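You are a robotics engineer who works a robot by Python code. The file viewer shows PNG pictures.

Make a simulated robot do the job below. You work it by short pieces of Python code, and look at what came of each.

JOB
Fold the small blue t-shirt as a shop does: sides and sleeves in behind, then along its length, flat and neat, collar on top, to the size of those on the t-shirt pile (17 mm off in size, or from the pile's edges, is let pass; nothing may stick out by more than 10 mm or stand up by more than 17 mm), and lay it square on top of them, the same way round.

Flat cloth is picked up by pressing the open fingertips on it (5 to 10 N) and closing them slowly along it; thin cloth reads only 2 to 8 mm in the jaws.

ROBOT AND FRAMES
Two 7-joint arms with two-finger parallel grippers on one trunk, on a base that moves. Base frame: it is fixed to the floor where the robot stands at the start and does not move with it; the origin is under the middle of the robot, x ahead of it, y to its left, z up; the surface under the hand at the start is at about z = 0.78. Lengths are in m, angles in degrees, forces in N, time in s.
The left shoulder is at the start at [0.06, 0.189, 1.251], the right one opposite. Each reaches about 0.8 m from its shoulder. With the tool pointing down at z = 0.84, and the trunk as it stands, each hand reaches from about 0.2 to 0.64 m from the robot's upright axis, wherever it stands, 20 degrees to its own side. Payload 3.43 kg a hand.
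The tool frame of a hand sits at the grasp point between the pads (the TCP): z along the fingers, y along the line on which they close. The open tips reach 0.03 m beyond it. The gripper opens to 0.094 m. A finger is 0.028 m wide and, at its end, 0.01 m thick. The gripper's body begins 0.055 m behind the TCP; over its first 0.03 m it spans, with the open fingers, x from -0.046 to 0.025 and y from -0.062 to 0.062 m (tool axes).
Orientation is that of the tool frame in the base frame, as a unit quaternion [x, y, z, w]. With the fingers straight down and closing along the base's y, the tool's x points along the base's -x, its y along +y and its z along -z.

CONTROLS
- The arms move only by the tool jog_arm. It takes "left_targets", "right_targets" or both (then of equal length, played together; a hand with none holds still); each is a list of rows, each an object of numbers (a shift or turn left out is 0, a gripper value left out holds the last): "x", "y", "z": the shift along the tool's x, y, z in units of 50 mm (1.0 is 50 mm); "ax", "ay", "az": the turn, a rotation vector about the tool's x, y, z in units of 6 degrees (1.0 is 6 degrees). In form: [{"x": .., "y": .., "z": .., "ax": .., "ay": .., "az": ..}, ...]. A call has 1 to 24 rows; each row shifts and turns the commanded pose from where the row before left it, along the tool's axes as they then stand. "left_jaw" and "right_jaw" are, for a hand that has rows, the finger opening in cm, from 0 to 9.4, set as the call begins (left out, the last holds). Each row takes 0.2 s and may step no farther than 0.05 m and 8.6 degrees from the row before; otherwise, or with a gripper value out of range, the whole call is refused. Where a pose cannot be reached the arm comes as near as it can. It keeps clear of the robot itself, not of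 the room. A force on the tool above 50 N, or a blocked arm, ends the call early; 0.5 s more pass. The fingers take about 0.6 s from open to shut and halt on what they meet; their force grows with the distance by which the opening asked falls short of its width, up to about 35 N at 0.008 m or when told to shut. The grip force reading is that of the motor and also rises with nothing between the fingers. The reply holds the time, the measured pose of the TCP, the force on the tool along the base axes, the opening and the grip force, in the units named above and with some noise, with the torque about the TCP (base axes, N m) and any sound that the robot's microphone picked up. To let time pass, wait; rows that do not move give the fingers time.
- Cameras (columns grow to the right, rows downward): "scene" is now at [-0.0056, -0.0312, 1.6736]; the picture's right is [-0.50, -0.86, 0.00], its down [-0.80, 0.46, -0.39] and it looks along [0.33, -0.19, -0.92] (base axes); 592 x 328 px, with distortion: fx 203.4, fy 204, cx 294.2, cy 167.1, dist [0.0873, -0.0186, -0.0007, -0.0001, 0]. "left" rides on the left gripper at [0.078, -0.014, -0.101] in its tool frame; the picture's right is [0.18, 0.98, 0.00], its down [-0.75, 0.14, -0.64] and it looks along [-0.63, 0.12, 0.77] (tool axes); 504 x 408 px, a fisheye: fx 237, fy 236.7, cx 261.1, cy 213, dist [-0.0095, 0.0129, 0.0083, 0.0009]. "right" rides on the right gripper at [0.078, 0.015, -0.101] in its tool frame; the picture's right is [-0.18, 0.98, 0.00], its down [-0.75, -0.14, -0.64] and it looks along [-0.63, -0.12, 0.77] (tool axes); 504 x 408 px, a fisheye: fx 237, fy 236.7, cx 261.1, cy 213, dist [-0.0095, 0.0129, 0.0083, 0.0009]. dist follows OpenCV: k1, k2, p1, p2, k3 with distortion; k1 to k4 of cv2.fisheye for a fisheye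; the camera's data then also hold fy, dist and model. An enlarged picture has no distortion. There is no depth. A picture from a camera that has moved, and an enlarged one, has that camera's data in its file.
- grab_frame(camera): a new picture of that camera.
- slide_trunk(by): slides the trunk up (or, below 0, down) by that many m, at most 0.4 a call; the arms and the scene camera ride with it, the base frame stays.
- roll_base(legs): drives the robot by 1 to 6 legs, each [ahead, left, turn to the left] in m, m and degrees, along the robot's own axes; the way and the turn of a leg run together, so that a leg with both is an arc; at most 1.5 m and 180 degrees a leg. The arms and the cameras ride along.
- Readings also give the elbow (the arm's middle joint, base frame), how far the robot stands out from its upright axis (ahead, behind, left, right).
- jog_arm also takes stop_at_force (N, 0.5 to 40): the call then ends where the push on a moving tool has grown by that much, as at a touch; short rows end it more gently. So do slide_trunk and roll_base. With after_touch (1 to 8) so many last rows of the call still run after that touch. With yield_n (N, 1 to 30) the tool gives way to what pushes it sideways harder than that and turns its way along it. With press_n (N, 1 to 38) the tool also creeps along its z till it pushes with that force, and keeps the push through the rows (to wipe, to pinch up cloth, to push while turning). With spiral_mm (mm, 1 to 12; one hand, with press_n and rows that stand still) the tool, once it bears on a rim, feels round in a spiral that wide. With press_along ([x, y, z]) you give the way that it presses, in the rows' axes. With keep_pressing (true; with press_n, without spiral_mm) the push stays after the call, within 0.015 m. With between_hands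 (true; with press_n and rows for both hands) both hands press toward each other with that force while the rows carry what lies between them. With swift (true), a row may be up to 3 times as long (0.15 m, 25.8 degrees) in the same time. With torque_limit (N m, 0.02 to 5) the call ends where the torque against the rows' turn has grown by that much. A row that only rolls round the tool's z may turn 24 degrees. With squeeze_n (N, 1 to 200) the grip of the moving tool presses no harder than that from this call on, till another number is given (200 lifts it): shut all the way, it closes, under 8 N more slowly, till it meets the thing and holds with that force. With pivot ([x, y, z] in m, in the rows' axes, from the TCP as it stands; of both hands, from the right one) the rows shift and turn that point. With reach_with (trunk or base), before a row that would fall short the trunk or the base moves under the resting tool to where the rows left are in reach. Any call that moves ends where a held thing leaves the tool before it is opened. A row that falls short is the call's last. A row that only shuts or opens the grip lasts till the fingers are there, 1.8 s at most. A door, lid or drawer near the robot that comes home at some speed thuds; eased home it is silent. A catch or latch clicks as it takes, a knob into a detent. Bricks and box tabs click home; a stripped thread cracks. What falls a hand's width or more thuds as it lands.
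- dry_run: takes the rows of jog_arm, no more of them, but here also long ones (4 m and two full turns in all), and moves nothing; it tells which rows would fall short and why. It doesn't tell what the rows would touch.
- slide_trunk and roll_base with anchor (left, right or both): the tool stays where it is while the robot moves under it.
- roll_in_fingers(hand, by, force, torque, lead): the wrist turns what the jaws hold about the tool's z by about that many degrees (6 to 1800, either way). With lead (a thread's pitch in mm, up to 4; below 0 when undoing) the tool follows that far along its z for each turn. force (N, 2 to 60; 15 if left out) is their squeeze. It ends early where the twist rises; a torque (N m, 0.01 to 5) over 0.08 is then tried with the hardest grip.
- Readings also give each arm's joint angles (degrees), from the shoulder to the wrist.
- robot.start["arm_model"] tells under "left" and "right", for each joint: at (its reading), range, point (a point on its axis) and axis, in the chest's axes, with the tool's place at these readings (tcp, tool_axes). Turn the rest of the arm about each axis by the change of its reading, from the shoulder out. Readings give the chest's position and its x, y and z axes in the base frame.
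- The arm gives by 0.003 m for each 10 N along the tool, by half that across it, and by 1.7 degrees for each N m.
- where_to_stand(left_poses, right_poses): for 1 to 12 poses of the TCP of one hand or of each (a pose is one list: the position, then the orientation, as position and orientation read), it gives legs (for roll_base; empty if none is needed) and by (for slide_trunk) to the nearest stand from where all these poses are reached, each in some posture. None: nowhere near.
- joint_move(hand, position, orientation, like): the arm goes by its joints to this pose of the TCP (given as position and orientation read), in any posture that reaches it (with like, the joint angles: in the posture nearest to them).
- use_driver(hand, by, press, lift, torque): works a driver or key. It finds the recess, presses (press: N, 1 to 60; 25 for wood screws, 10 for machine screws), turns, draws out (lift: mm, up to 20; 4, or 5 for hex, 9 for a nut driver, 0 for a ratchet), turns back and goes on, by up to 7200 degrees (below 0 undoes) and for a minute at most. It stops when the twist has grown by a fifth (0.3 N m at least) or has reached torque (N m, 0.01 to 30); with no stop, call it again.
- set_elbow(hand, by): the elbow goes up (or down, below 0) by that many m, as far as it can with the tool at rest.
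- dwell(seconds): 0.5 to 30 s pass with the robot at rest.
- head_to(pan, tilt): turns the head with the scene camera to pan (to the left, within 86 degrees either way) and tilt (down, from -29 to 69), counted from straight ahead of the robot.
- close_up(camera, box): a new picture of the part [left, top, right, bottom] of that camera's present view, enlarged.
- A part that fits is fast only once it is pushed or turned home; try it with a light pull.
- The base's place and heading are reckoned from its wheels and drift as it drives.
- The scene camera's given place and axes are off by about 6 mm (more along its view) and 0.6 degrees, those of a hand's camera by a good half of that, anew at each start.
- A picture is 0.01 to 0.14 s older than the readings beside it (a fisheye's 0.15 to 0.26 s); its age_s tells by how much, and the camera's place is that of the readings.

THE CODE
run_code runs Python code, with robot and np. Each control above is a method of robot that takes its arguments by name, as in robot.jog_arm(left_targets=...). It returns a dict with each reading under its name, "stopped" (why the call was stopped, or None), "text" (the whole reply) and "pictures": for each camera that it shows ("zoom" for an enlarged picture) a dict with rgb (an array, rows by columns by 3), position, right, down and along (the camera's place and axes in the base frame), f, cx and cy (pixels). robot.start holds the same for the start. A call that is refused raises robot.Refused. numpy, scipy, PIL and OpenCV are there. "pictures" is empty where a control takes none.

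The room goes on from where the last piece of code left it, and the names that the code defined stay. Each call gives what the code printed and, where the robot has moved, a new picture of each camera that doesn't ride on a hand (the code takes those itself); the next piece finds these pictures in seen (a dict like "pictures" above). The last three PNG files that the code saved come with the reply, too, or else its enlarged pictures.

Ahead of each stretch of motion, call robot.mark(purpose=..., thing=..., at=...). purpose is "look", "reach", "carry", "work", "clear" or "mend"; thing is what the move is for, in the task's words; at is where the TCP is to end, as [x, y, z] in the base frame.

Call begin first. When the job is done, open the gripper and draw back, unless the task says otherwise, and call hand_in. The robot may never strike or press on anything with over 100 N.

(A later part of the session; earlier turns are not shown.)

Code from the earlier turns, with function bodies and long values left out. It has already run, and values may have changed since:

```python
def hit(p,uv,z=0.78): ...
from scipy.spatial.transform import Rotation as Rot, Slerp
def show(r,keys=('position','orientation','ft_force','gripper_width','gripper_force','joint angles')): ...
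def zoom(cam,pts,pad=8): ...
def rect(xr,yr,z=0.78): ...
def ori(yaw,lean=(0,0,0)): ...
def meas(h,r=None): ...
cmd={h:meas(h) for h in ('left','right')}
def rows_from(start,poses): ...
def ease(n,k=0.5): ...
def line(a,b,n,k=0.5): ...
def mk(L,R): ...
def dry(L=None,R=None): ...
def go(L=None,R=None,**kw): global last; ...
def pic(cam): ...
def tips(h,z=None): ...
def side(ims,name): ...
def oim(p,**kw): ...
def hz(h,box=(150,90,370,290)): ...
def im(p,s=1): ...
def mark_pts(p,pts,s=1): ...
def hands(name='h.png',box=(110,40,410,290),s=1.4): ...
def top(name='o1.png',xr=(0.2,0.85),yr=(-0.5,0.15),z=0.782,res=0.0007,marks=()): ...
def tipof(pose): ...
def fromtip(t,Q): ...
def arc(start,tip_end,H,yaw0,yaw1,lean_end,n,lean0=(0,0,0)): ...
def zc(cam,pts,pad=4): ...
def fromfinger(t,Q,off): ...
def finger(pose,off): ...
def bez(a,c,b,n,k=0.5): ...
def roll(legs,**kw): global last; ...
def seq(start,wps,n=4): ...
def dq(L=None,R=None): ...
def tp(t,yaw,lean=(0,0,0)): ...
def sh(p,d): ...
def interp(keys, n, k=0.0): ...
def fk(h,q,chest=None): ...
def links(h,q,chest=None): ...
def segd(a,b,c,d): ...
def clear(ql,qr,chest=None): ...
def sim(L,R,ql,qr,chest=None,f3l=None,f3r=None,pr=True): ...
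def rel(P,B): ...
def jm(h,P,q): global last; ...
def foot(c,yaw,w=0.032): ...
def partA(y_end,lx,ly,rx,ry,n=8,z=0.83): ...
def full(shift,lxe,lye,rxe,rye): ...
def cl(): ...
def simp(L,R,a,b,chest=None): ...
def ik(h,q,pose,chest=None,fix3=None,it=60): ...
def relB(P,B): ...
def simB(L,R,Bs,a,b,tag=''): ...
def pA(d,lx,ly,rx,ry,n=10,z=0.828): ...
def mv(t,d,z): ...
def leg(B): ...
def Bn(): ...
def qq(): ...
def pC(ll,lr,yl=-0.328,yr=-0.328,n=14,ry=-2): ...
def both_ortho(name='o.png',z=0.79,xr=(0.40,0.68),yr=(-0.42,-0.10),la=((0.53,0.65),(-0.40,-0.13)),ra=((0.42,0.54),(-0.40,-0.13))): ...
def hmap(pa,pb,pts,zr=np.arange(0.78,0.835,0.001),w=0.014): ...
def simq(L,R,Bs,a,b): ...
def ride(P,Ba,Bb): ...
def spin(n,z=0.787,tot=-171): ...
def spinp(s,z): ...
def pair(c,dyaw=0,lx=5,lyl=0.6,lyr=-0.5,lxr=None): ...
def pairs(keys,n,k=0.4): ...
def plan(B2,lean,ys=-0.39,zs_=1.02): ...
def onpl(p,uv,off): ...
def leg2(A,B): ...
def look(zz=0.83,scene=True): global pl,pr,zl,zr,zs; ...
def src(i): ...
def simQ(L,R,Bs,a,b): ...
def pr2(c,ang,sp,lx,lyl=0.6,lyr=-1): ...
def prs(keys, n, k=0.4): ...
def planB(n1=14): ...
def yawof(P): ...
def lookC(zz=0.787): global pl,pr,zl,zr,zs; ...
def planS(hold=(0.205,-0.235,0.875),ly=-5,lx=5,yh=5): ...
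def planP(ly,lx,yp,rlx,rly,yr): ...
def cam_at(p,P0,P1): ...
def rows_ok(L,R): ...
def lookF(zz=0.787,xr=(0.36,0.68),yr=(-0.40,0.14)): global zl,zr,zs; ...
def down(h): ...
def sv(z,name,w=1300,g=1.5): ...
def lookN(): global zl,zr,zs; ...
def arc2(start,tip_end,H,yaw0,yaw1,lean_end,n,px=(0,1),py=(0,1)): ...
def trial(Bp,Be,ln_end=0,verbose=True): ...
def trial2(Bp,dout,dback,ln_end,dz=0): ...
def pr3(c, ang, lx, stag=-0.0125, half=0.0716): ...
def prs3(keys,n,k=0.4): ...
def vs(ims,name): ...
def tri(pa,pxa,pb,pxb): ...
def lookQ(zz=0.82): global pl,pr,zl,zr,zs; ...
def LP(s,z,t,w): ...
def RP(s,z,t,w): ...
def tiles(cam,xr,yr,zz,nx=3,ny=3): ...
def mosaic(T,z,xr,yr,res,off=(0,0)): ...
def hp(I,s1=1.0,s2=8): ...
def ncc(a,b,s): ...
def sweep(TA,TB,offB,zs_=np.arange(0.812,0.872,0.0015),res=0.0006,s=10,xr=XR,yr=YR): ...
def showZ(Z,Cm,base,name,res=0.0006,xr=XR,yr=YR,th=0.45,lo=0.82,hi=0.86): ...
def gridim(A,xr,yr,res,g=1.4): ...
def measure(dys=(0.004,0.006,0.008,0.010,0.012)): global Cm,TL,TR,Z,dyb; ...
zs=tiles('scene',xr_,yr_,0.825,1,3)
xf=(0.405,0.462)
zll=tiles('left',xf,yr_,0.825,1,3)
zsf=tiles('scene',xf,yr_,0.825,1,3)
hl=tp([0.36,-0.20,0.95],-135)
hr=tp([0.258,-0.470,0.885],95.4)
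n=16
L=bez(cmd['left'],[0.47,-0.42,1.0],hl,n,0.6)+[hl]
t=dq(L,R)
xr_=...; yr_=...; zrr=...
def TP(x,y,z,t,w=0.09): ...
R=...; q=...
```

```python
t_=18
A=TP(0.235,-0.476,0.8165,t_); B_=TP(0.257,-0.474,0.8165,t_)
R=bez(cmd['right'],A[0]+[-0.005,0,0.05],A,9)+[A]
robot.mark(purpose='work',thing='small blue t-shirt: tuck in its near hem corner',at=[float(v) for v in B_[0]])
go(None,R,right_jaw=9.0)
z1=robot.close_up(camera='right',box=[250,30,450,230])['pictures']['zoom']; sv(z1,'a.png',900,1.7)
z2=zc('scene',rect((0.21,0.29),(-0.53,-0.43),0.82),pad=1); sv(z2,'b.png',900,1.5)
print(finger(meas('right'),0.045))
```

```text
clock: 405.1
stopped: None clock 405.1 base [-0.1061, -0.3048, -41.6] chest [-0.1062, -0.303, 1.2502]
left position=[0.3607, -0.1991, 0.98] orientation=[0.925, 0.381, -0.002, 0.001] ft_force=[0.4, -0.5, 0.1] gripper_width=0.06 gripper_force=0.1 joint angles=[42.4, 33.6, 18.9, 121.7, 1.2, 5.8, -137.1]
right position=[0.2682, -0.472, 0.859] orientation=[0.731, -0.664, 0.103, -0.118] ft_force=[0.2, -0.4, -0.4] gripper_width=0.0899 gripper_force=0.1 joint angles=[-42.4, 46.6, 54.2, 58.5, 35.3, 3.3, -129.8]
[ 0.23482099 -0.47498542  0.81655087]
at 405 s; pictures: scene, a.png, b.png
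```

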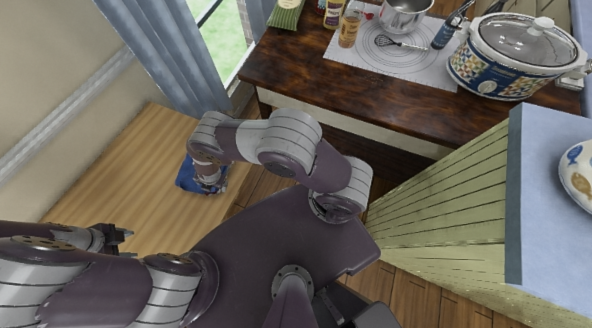

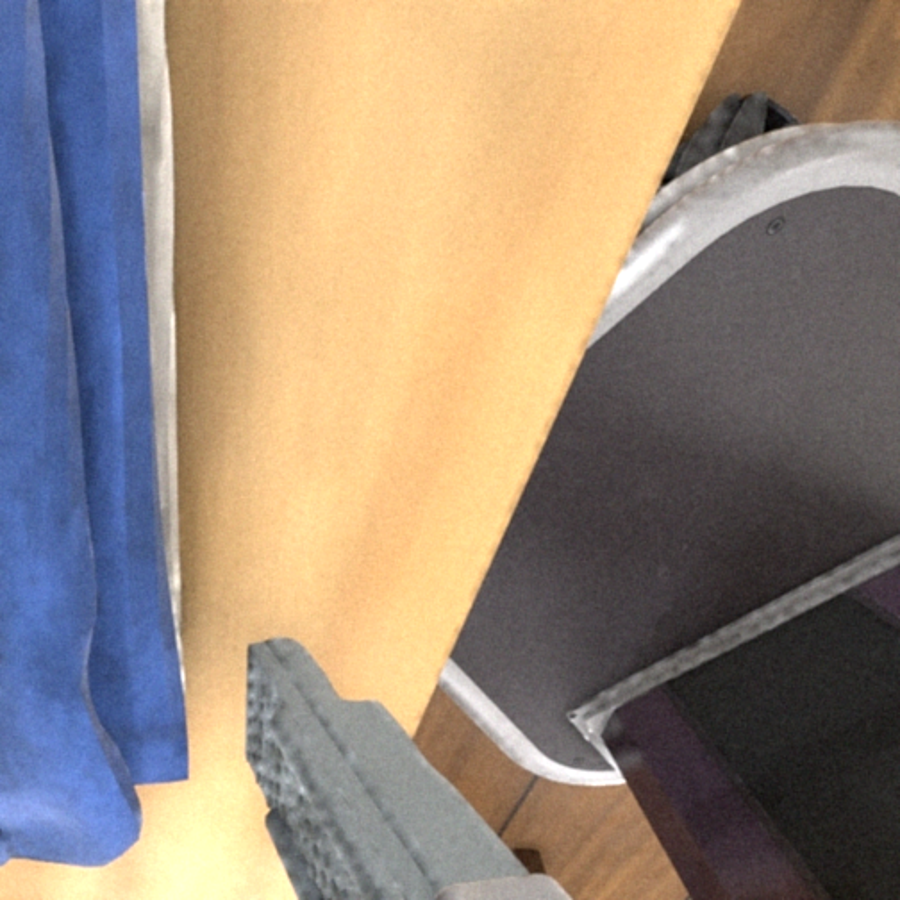

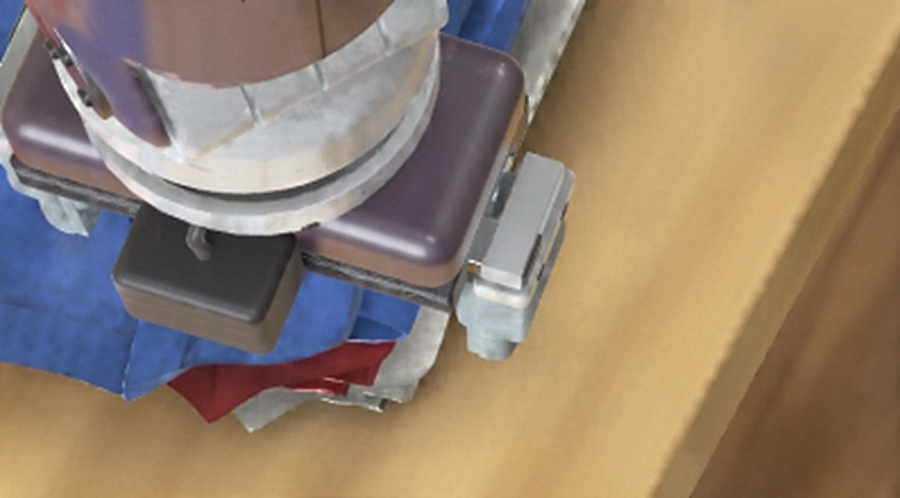

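```python
print(meas('right'), meas('left'))
```

```text
(array([ 0.2682, -0.472 ,  0.859 ]), Rotation.from_matrix(array([[ 0.09680033, -0.9466588 ,  0.30735454],
                            [-0.99528501, -0.09016894,  0.03573951],
                            [-0.00611929, -0.30936497, -0.95092369]]))) (array([ 0.3607, -0.1991,  0.98  ]), Rotation.from_matrix(array([[ 0.70989947,  0.7042969 , -0.00293568],
                            [ 0.70428891, -0.70990546, -0.00337133],
                            [-0.00445847,  0.00032574, -0.99999001]])))
at 405 s; pictures: none, as the robot has not moved
```

```python
z=zc('scene',rect((0.18,0.50),(-0.70,-0.38),0.82))
sv(z,'s.png',1200,1.3)
r=pic('right'); sv(r,'r.png',1100,1.4)
z=zc('left',rect((0.18,0.50),(-0.70,-0.38),0.82)); sv(z,'l.png',1100,1.4)
```

```text
at 405 s; pictures: s.png, r.png, l.png
```

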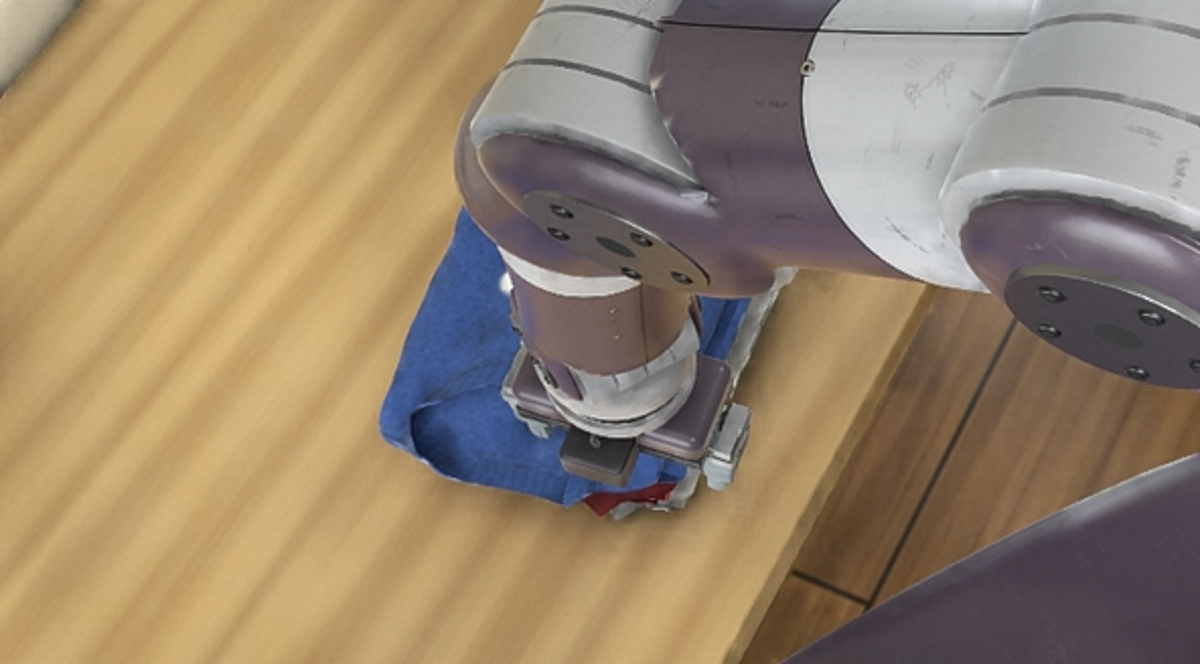

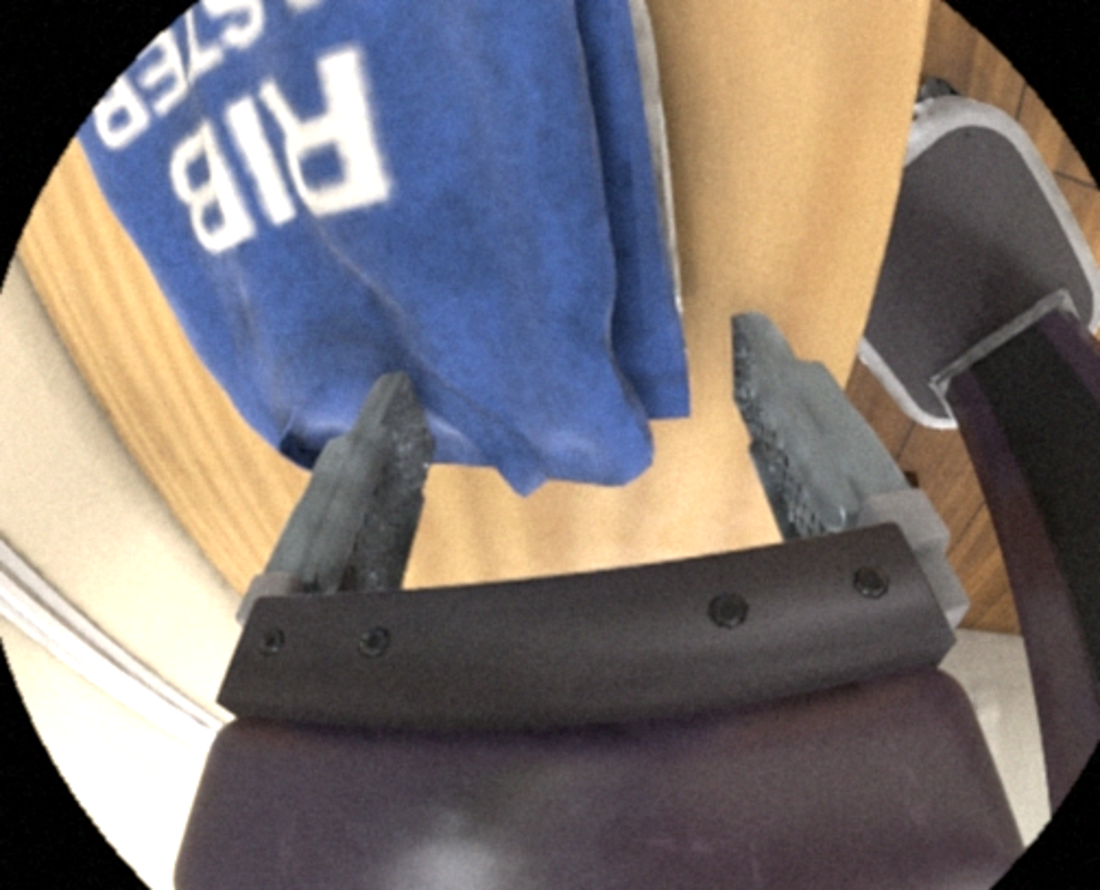

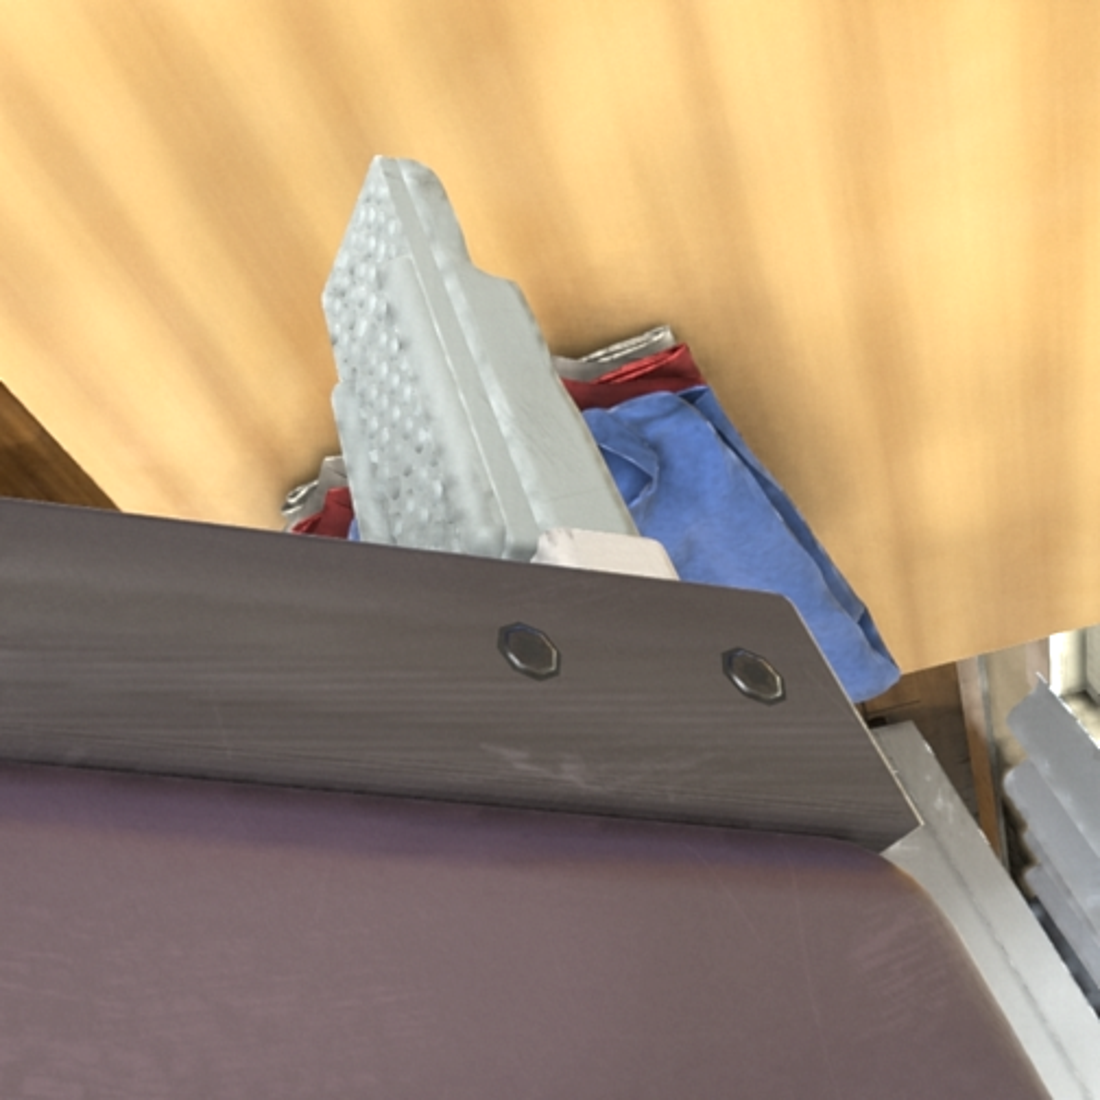

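```python
A=TP(0.235,-0.476,0.8165,18); B_=TP(0.256,-0.474,0.8165,18)
P=line(A,B_,4)
t=dq(None,P); print(t)
if 'every row' in t:
    robot.mark(purpose='work',thing="small blue t-shirt: tuck the lower half's edge in",at=list(map(float,B_[0])))
    go(None,P,stop_at_force=4)
    r=pic('right'); sv(r,'r.png',1100,1.4)
    z=zc('right',rect((0.22,0.30),(-0.56,-0.42),0.82)); sv(z,'z.png',1000,1.5)
```

```text
every row is in reach
clock: 406.3
stopped: None clock 406.3 base [-0.1061, -0.3048, -41.6] chest [-0.1062, -0.3028, 1.2502]
left position=[0.3607, -0.199, 0.98] orientation=[0.925, 0.381, 0.0, 0.001] ft_force=[0.3, -0.3, 0.0] gripper_width=0.06 gripper_force=0.0 joint angles=[42.4, 33.6, 18.9, 121.7, 1.2, 5.7, -137.1]
right position=[0.2884, -0.4699, 0.8591] orientation=[0.732, -0.663, 0.101, -0.117] ft_force=[-1.2, 1.1, 1.5] gripper_width=0.0902 gripper_force=0.2 joint angles=[-42.6, 54.3, 40.6, 64.1, 30.7, 3.6, -125.1]
at 406 s; pictures: scene, r.png, z.png
```

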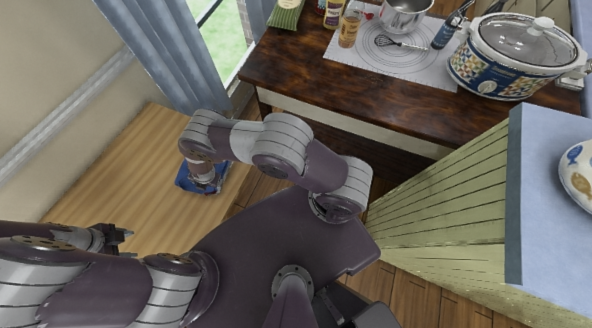

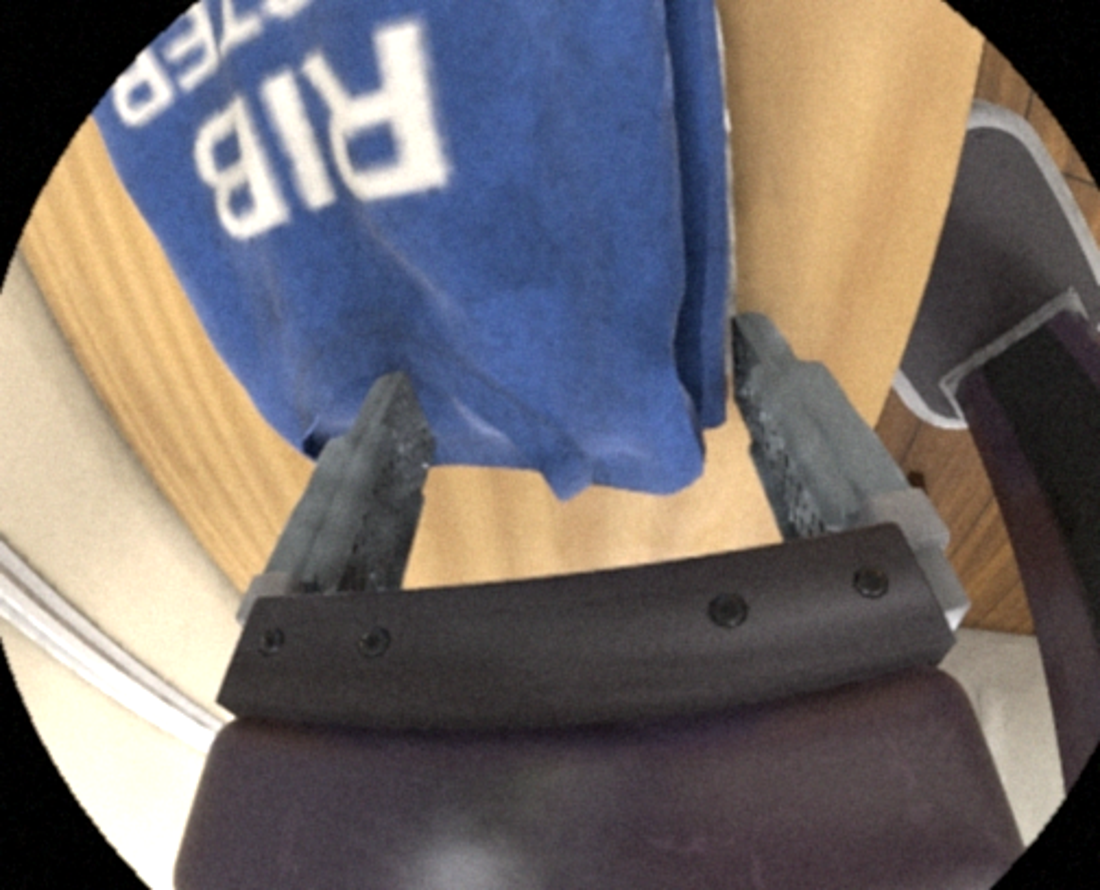

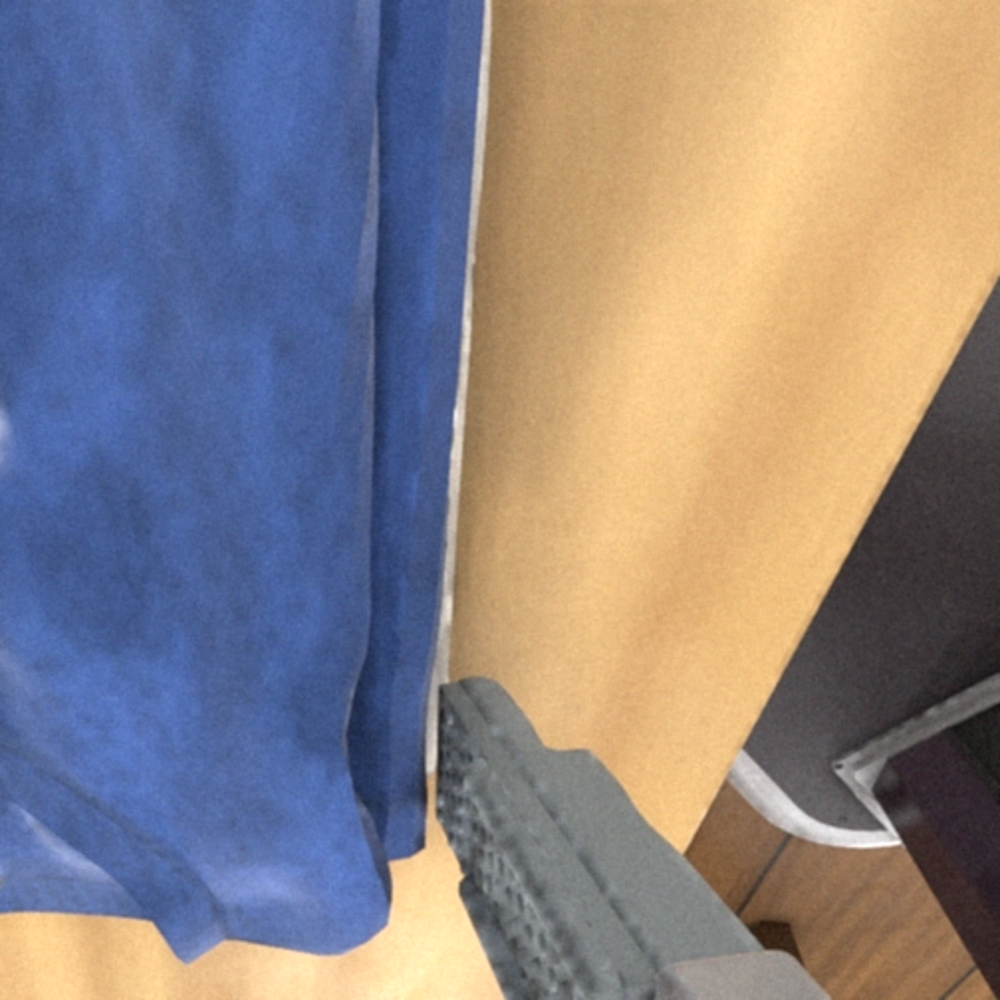

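```python
A2=TP(0.237,-0.476,0.8170,18)
P=line(meas('right'),A2,3)
t=dq(None,P); print(t)
if 'every row' in t:
    robot.mark(purpose='clear',thing="small blue t-shirt: finger back from the tucked edge",at=list(map(float,A2[0])))
    go(None,P)
    r=pic('right'); sv(r,'r.png',1100,1.4)
    z=zc('right',rect((0.22,0.30),(-0.56,-0.42),0.82)); sv(z,'z.png',1000,1.5)
```

```text
every row is in reach
clock: 408.1
stopped: None clock 408.1 base [-0.1061, -0.3048, -41.6] chest [-0.106, -0.303, 1.2502]
left position=[0.3608, -0.1991, 0.9799] orientation=[0.925, 0.381, -0.002, 0.001] ft_force=[0.4, -0.5, 0.1] gripper_width=0.06 gripper_force=0.0 joint angles=[42.4, 33.6, 18.9, 121.7, 1.2, 5.8, -137.1]
right position=[0.2693, -0.4723, 0.8596] orientation=[0.733, -0.662, 0.101, -0.117] ft_force=[-0.3, -0.7, -0.2] gripper_width=0.0899 gripper_force=0.1 joint angles=[-42.3, 47.3, 52.7, 59.4, 34.2, 3.5, -129.1]
at 408 s; pictures: scene, r.png, z.png
```

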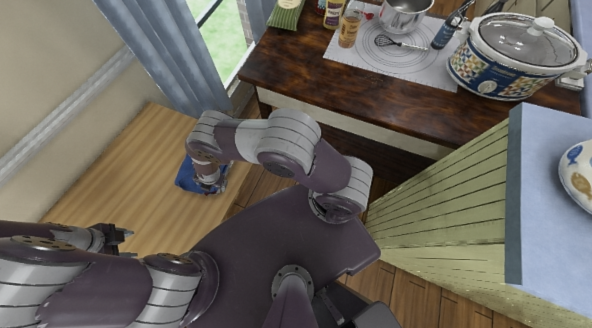

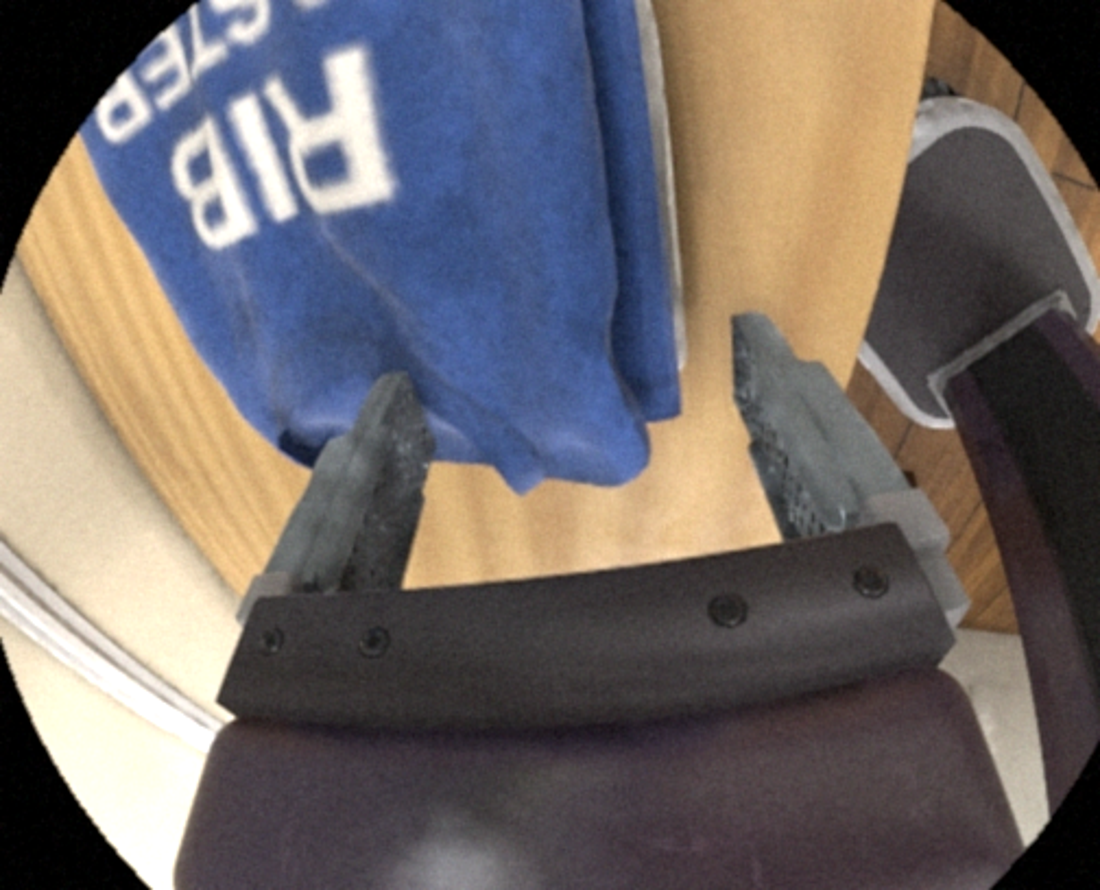

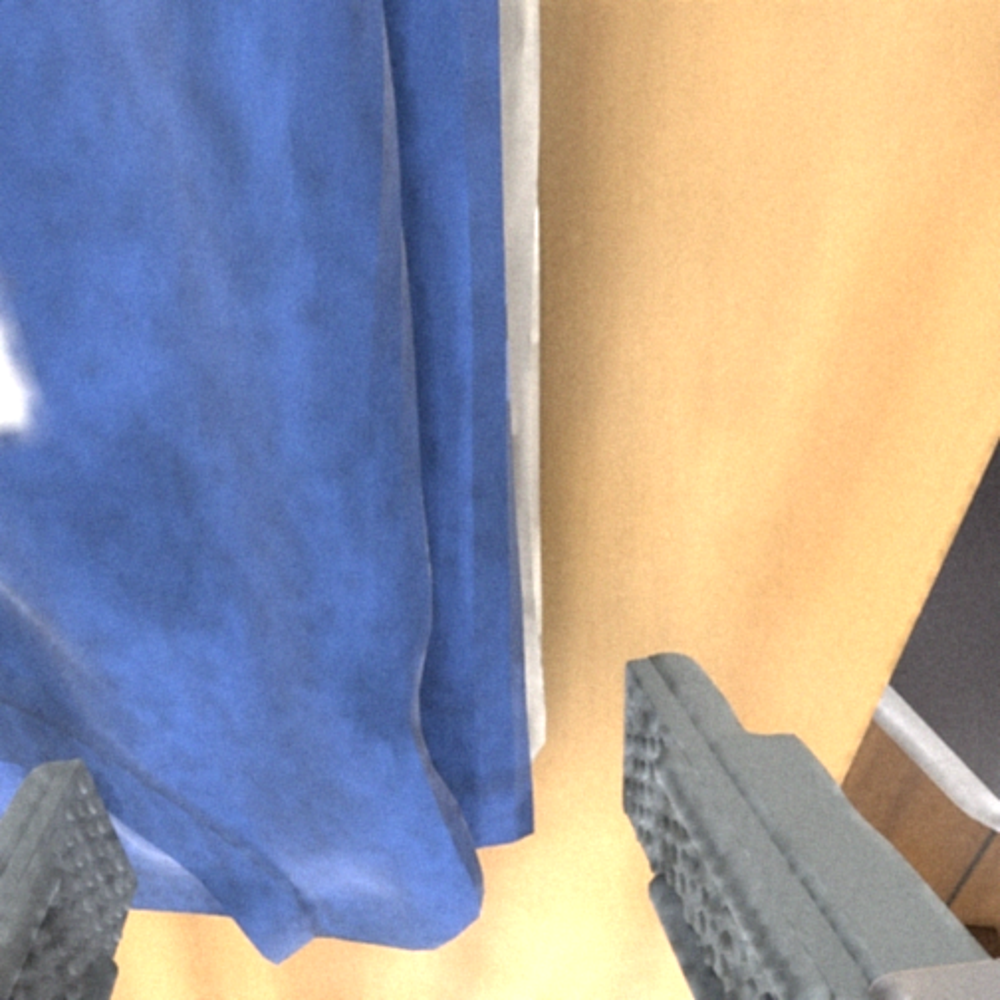

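```python
xr=(0.225,0.30); yr=(-0.66,-0.42)
T1=tiles('right',xr,yr,0.825,1,4)
print(T1[0]['position'])
a=gridim(mosaic(T1,0.821,xr,yr,0.0002),xr,yr,0.0002,1.6)
b=gridim(mosaic(T1,0.835,xr,yr,0.0002),xr,yr,0.0002,1.6)
vs([a,b],'m.png')
```

```text
[ 0.2326 -0.5546  0.9502]
at 408 s; pictures: m.png
```

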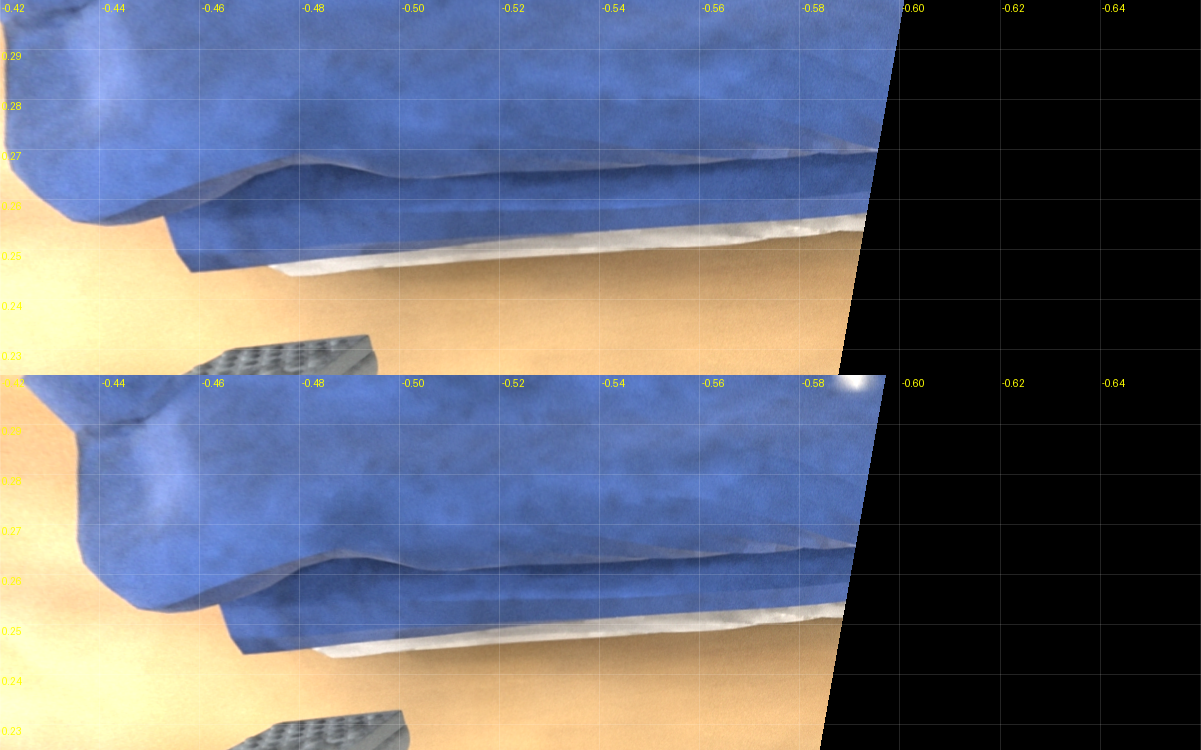

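```python
p0=meas('right')
c1=TP(0.232,-0.482,0.868,18); c2=TP(0.285,-0.490,0.868,18); E=TP(0.2915,-0.490,0.853,18)
def bz(ps,n):
    out=[]
    S=Slerp([0,1],Rot.concatenate([ps[0][1],ps[-1][1]]))
    for t in ease(n,0.5):
        Q=[np.asarray(p[0],float) for p in ps]
        while len(Q)>1: Q=[a*(1-t)+b*t for a,b in zip(Q[:-1],Q[1:])]
        out.append((Q[0],S(min(t,1.0))))
    return out
P=bz([p0,c1,c2,E],6)
for p in P: print(np.round(p[0]+p[1].apply([0,0.045,0.03]),4))
D=line(E,TP(0.2915,-0.490,0.838,18),4)
print(dq(None,P+D))
```

```text
[ 0.2366 -0.4778  0.8331]
[ 0.2443 -0.4813  0.8497]
[ 0.2597 -0.4852  0.8598]
[ 0.2765 -0.4882  0.8614]
[ 0.2875 -0.4897  0.8576]
[ 0.2915 -0.49    0.853 ]
every row is in reach
at 408 s; pictures: scene
```

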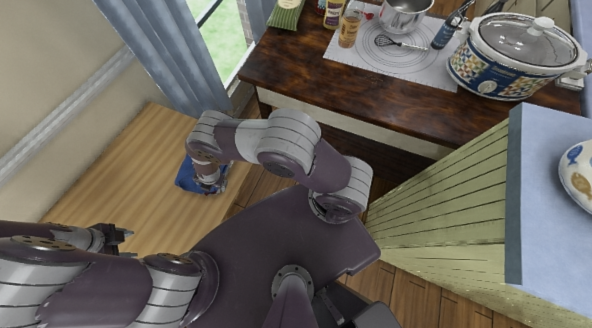

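```python
robot.mark(purpose='reach',thing="small blue t-shirt: top layer near its side edge",at=list(map(float,D[-1][0])))
go(None,P)
z0=zc('right',rect((0.23,0.34),(-0.56,-0.42),0.835)); sv(z0,'z0.png',900,1.5)
go(None,D+[D[-1]]*2,stop_at_force=3)
m=meas('right'); print(np.round(m[0]+m[1].apply([0,0.045,0.03]),4))
z1=zc('right',rect((0.23,0.34),(-0.56,-0.42),0.835)); sv(z1,'z1.png',900,1.5)
```

```text
clock: 409.7
stopped: None clock 409.7 base [-0.1061, -0.3048, -41.6] chest [-0.1058, -0.303, 1.2506]
left position=[0.3608, -0.1991, 0.98] orientation=[0.925, 0.381, -0.001, 0.0] ft_force=[0.2, -0.4, 0.2] gripper_width=0.06 gripper_force=0.1 joint angles=[42.4, 32.7, 20.6, 120.7, 1.2, 5.9, -137.1]
right position=[0.3239, -0.4868, 0.8956] orientation=[0.733, -0.662, 0.104, -0.117] ft_force=[-0.6, -0.8, -0.6] gripper_width=0.0899 gripper_force=0.0 joint angles=[-40.5, 60.2, 20.7, 73.5, 17.3, 7.9, -113.8]
clock: 411.0
stopped: None clock 411.0 base [-0.1061, -0.3048, -41.6] chest [-0.1058, -0.303, 1.2506]
left position=[0.3608, -0.1991, 0.9799] orientation=[0.925, 0.381, -0.002, 0.001] ft_force=[0.1, -0.3, 0.3] gripper_width=0.06 gripper_force=0.1 joint angles=[42.4, 32.7, 20.6, 120.7, 1.2, 6.0, -137.1]
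right position=[0.3244, -0.4869, 0.8802] orientation=[0.733, -0.662, 0.104, -0.117] ft_force=[0.1, -0.2, 0.1] gripper_width=0.0899 gripper_force=0.0 joint angles=[-40.5, 62.6, 21.3, 71.1, 18.3, 7.4, -114.9]
[ 0.291  -0.4902  0.8378]
at 411 s; pictures: scene, z0.png, z1.png
```

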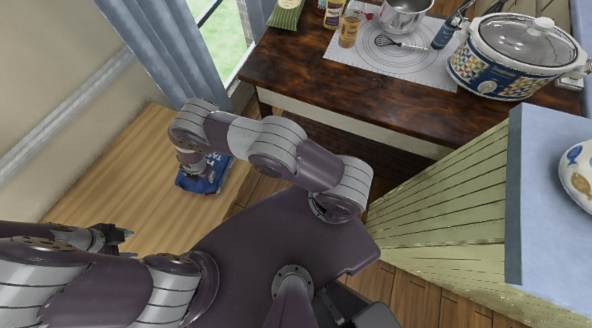

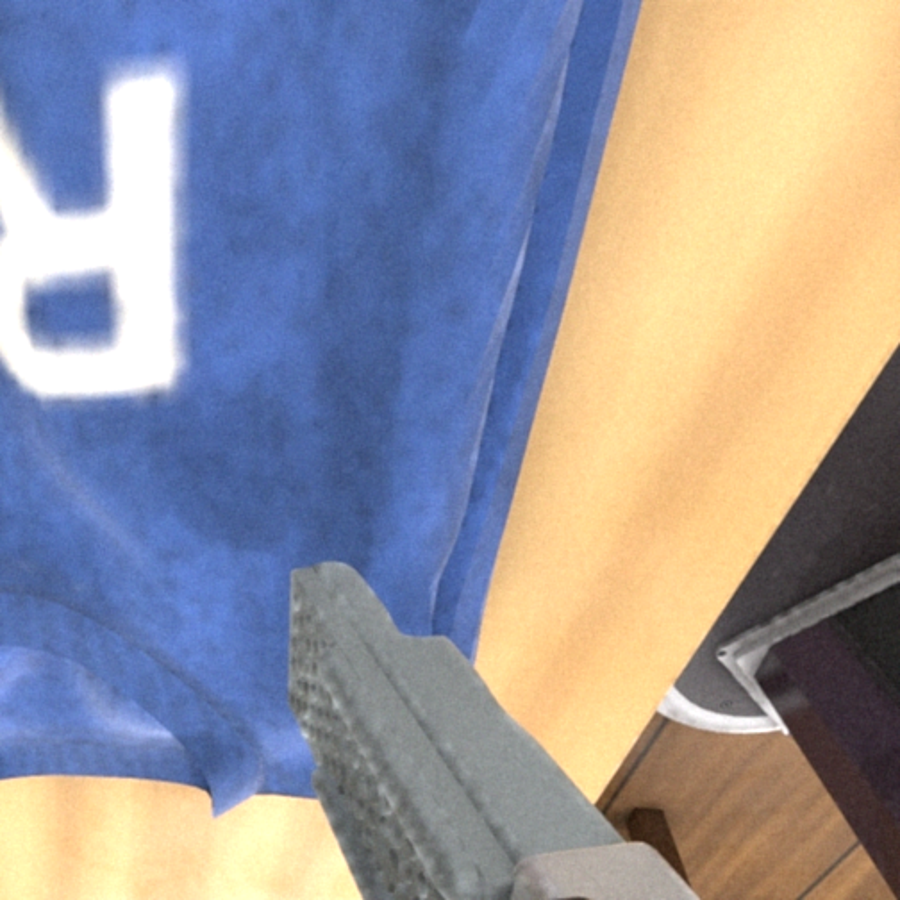

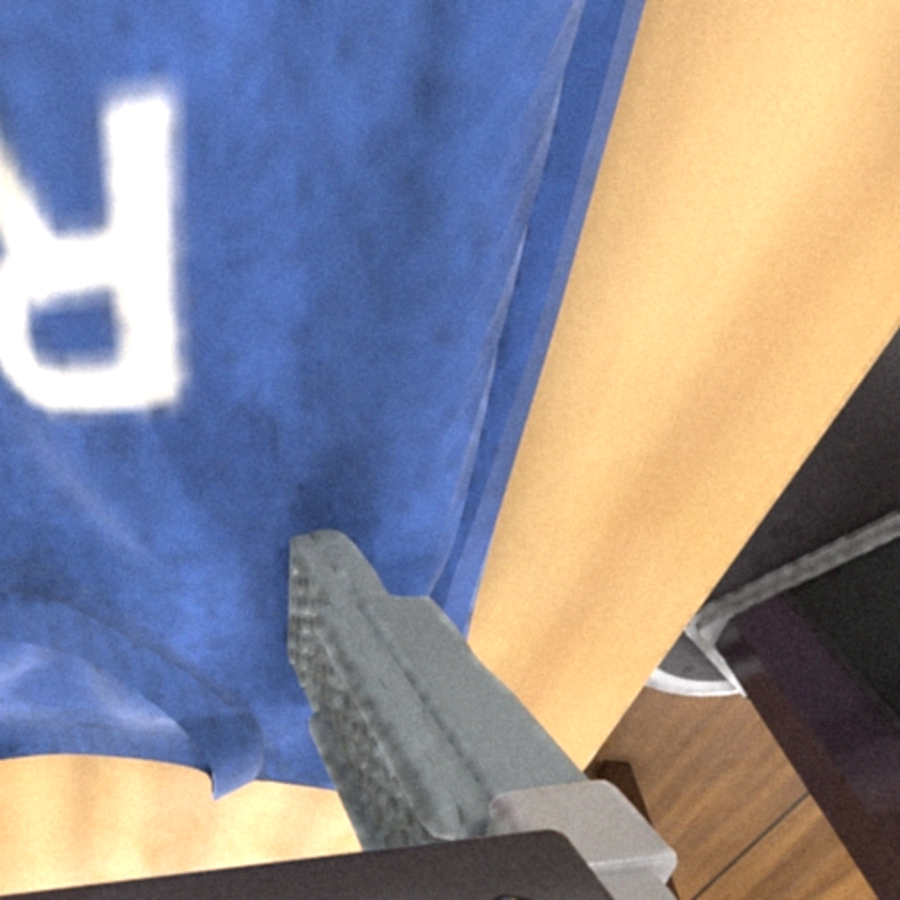

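```python
S1=TP(0.2910,-0.490,0.8325,18); S2=TP(0.2830,-0.4907,0.8320,18)
robot.mark(purpose='work',thing="small blue t-shirt: smooth the top layer outward",at=list(map(float,S2[0])))
P=line(cmd['right'],S1,2)+line(S1,S2,3)+[S2]*2
go(None,P,stop_at_force=5)
m=meas('right'); print(np.round(m[0]+m[1].apply([0,0.045,0.03]),4))
z2=zc('right',rect((0.23,0.34),(-0.56,-0.42),0.835)); sv(z2,'z2.png',900,1.5)
xr=(0.225,0.34); yr=(-0.60,-0.42)
a=gridim(mosaic([z1],0.837,xr,yr,0.0002),xr,yr,0.0002,1.6)
b=gridim(mosaic([z2],0.837,xr,yr,0.0002),xr,yr,0.0002,1.6)
vs([a,b],'m.png')
```

```text
clock: 412.6
stopped: None clock 412.6 base [-0.1061, -0.3048, -41.6] chest [-0.1057, -0.3029, 1.2506]
left position=[0.3609, -0.199, 0.9799] orientation=[0.925, 0.381, -0.002, 0.001] ft_force=[0.2, -0.4, 0.2] gripper_width=0.06 gripper_force=0.1 joint angles=[42.4, 32.7, 20.6, 120.7, 1.2, 6.0, -137.1]
right position=[0.3164, -0.4873, 0.8754] orientation=[0.733, -0.662, 0.105, -0.118] ft_force=[2.0, -0.4, 2.2] gripper_width=0.0896 gripper_force=0.1 joint angles=[-40.4, 61.0, 24.9, 70.5, 22.3, 6.1, -119.0]
[ 0.2832 -0.4906  0.8329]
at 413 s; pictures: scene, z2.png, m.png
```

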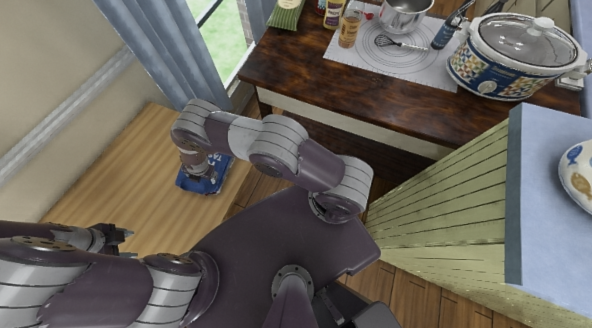

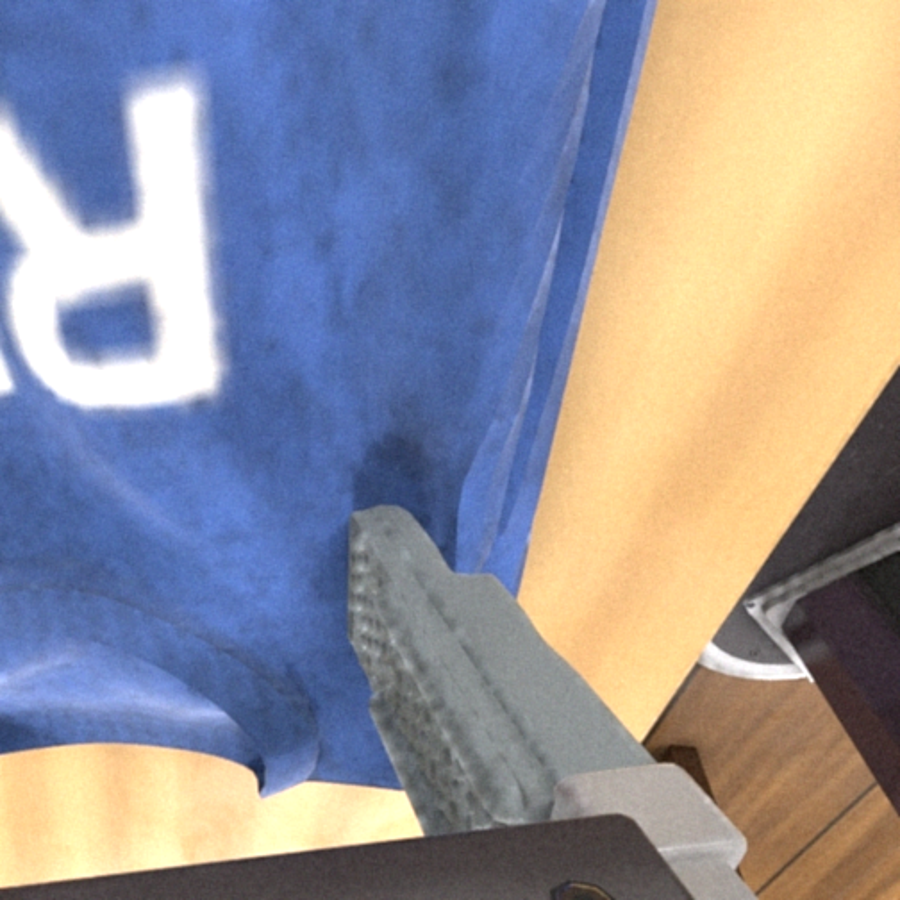

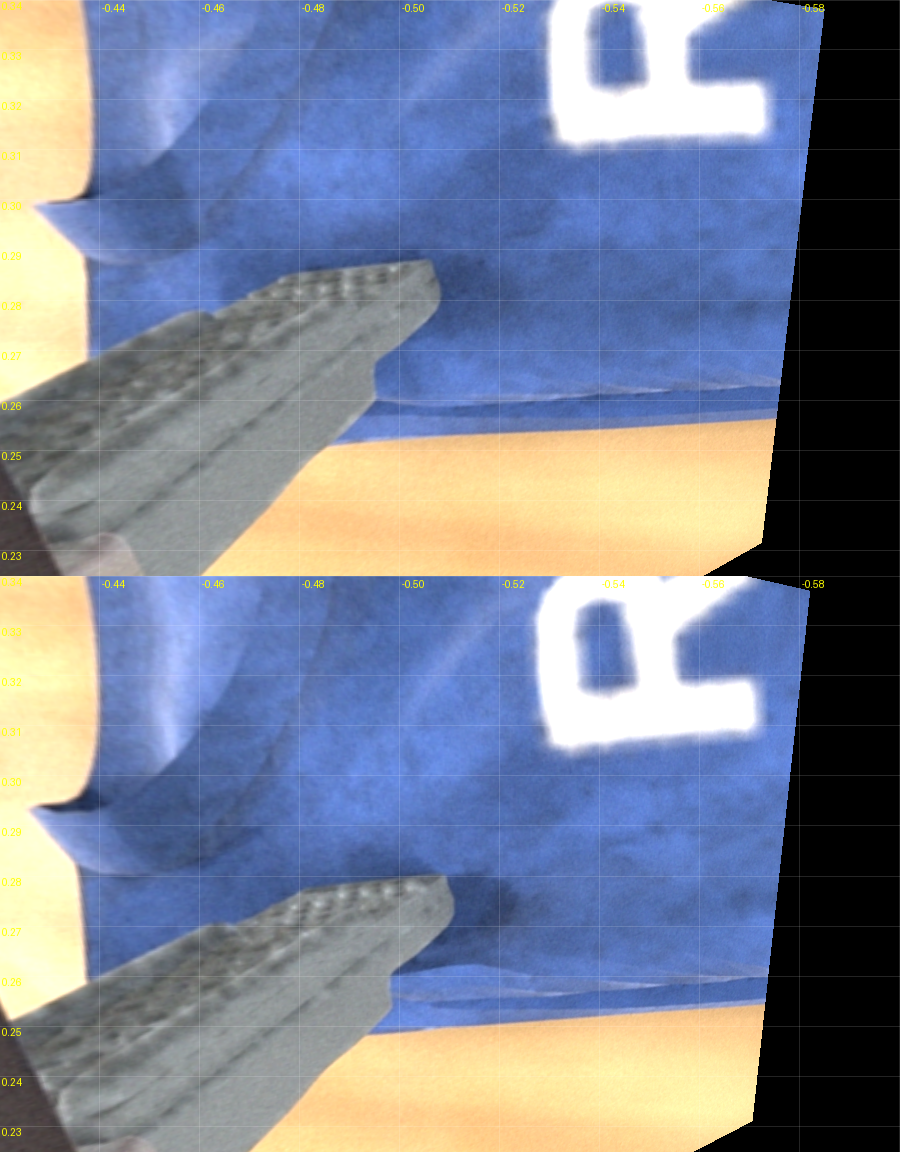

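```python
U1=TP(0.2825,-0.4907,0.850,18); U2=TP(0.262,-0.488,0.862,18)
P=bz([meas('right'),U1,U2],4)
t=dq(None,P); print(t)
if 'every row' in t:
    robot.mark(purpose='clear',thing="small blue t-shirt",at=list(map(float,U2[0])))
    go(None,P)
    xr=(0.225,0.30); yr=(-0.66,-0.42)
    T2=tiles('right',xr,yr,0.825,1,4); print(T2[0]['position'])
    a=gridim(mosaic(T2,0.821,xr,yr,0.0002),xr,yr,0.0002,1.6)
    b=gridim(mosaic(T2,0.835,xr,yr,0.0002),xr,yr,0.0002,1.6)
    vs([a,b],'m.png')
    r=pic('right'); sv(r,'r.png',1100,1.4)
```

```text
every row is in reach
clock: 414.6
stopped: None clock 414.6 base [-0.1061, -0.3048, -41.6] chest [-0.1061, -0.303, 1.2506]
left position=[0.3608, -0.1991, 0.98] orientation=[0.925, 0.381, -0.002, 0.001] ft_force=[0.0, -0.2, 0.2] gripper_width=0.06 gripper_force=0.1 joint angles=[42.4, 32.7, 20.6, 120.6, 1.2, 6.0, -137.1]
right position=[0.2948, -0.4847, 0.9044] orientation=[0.733, -0.662, 0.105, -0.117] ft_force=[0.2, -0.6, -0.4] gripper_width=0.0899 gripper_force=0.0 joint angles=[-40.7, 50.3, 32.8, 74.6, 27.3, 4.8, -123.7]
[ 0.2571 -0.5666  0.9951]
at 415 s; pictures: scene, m.png, r.png
```

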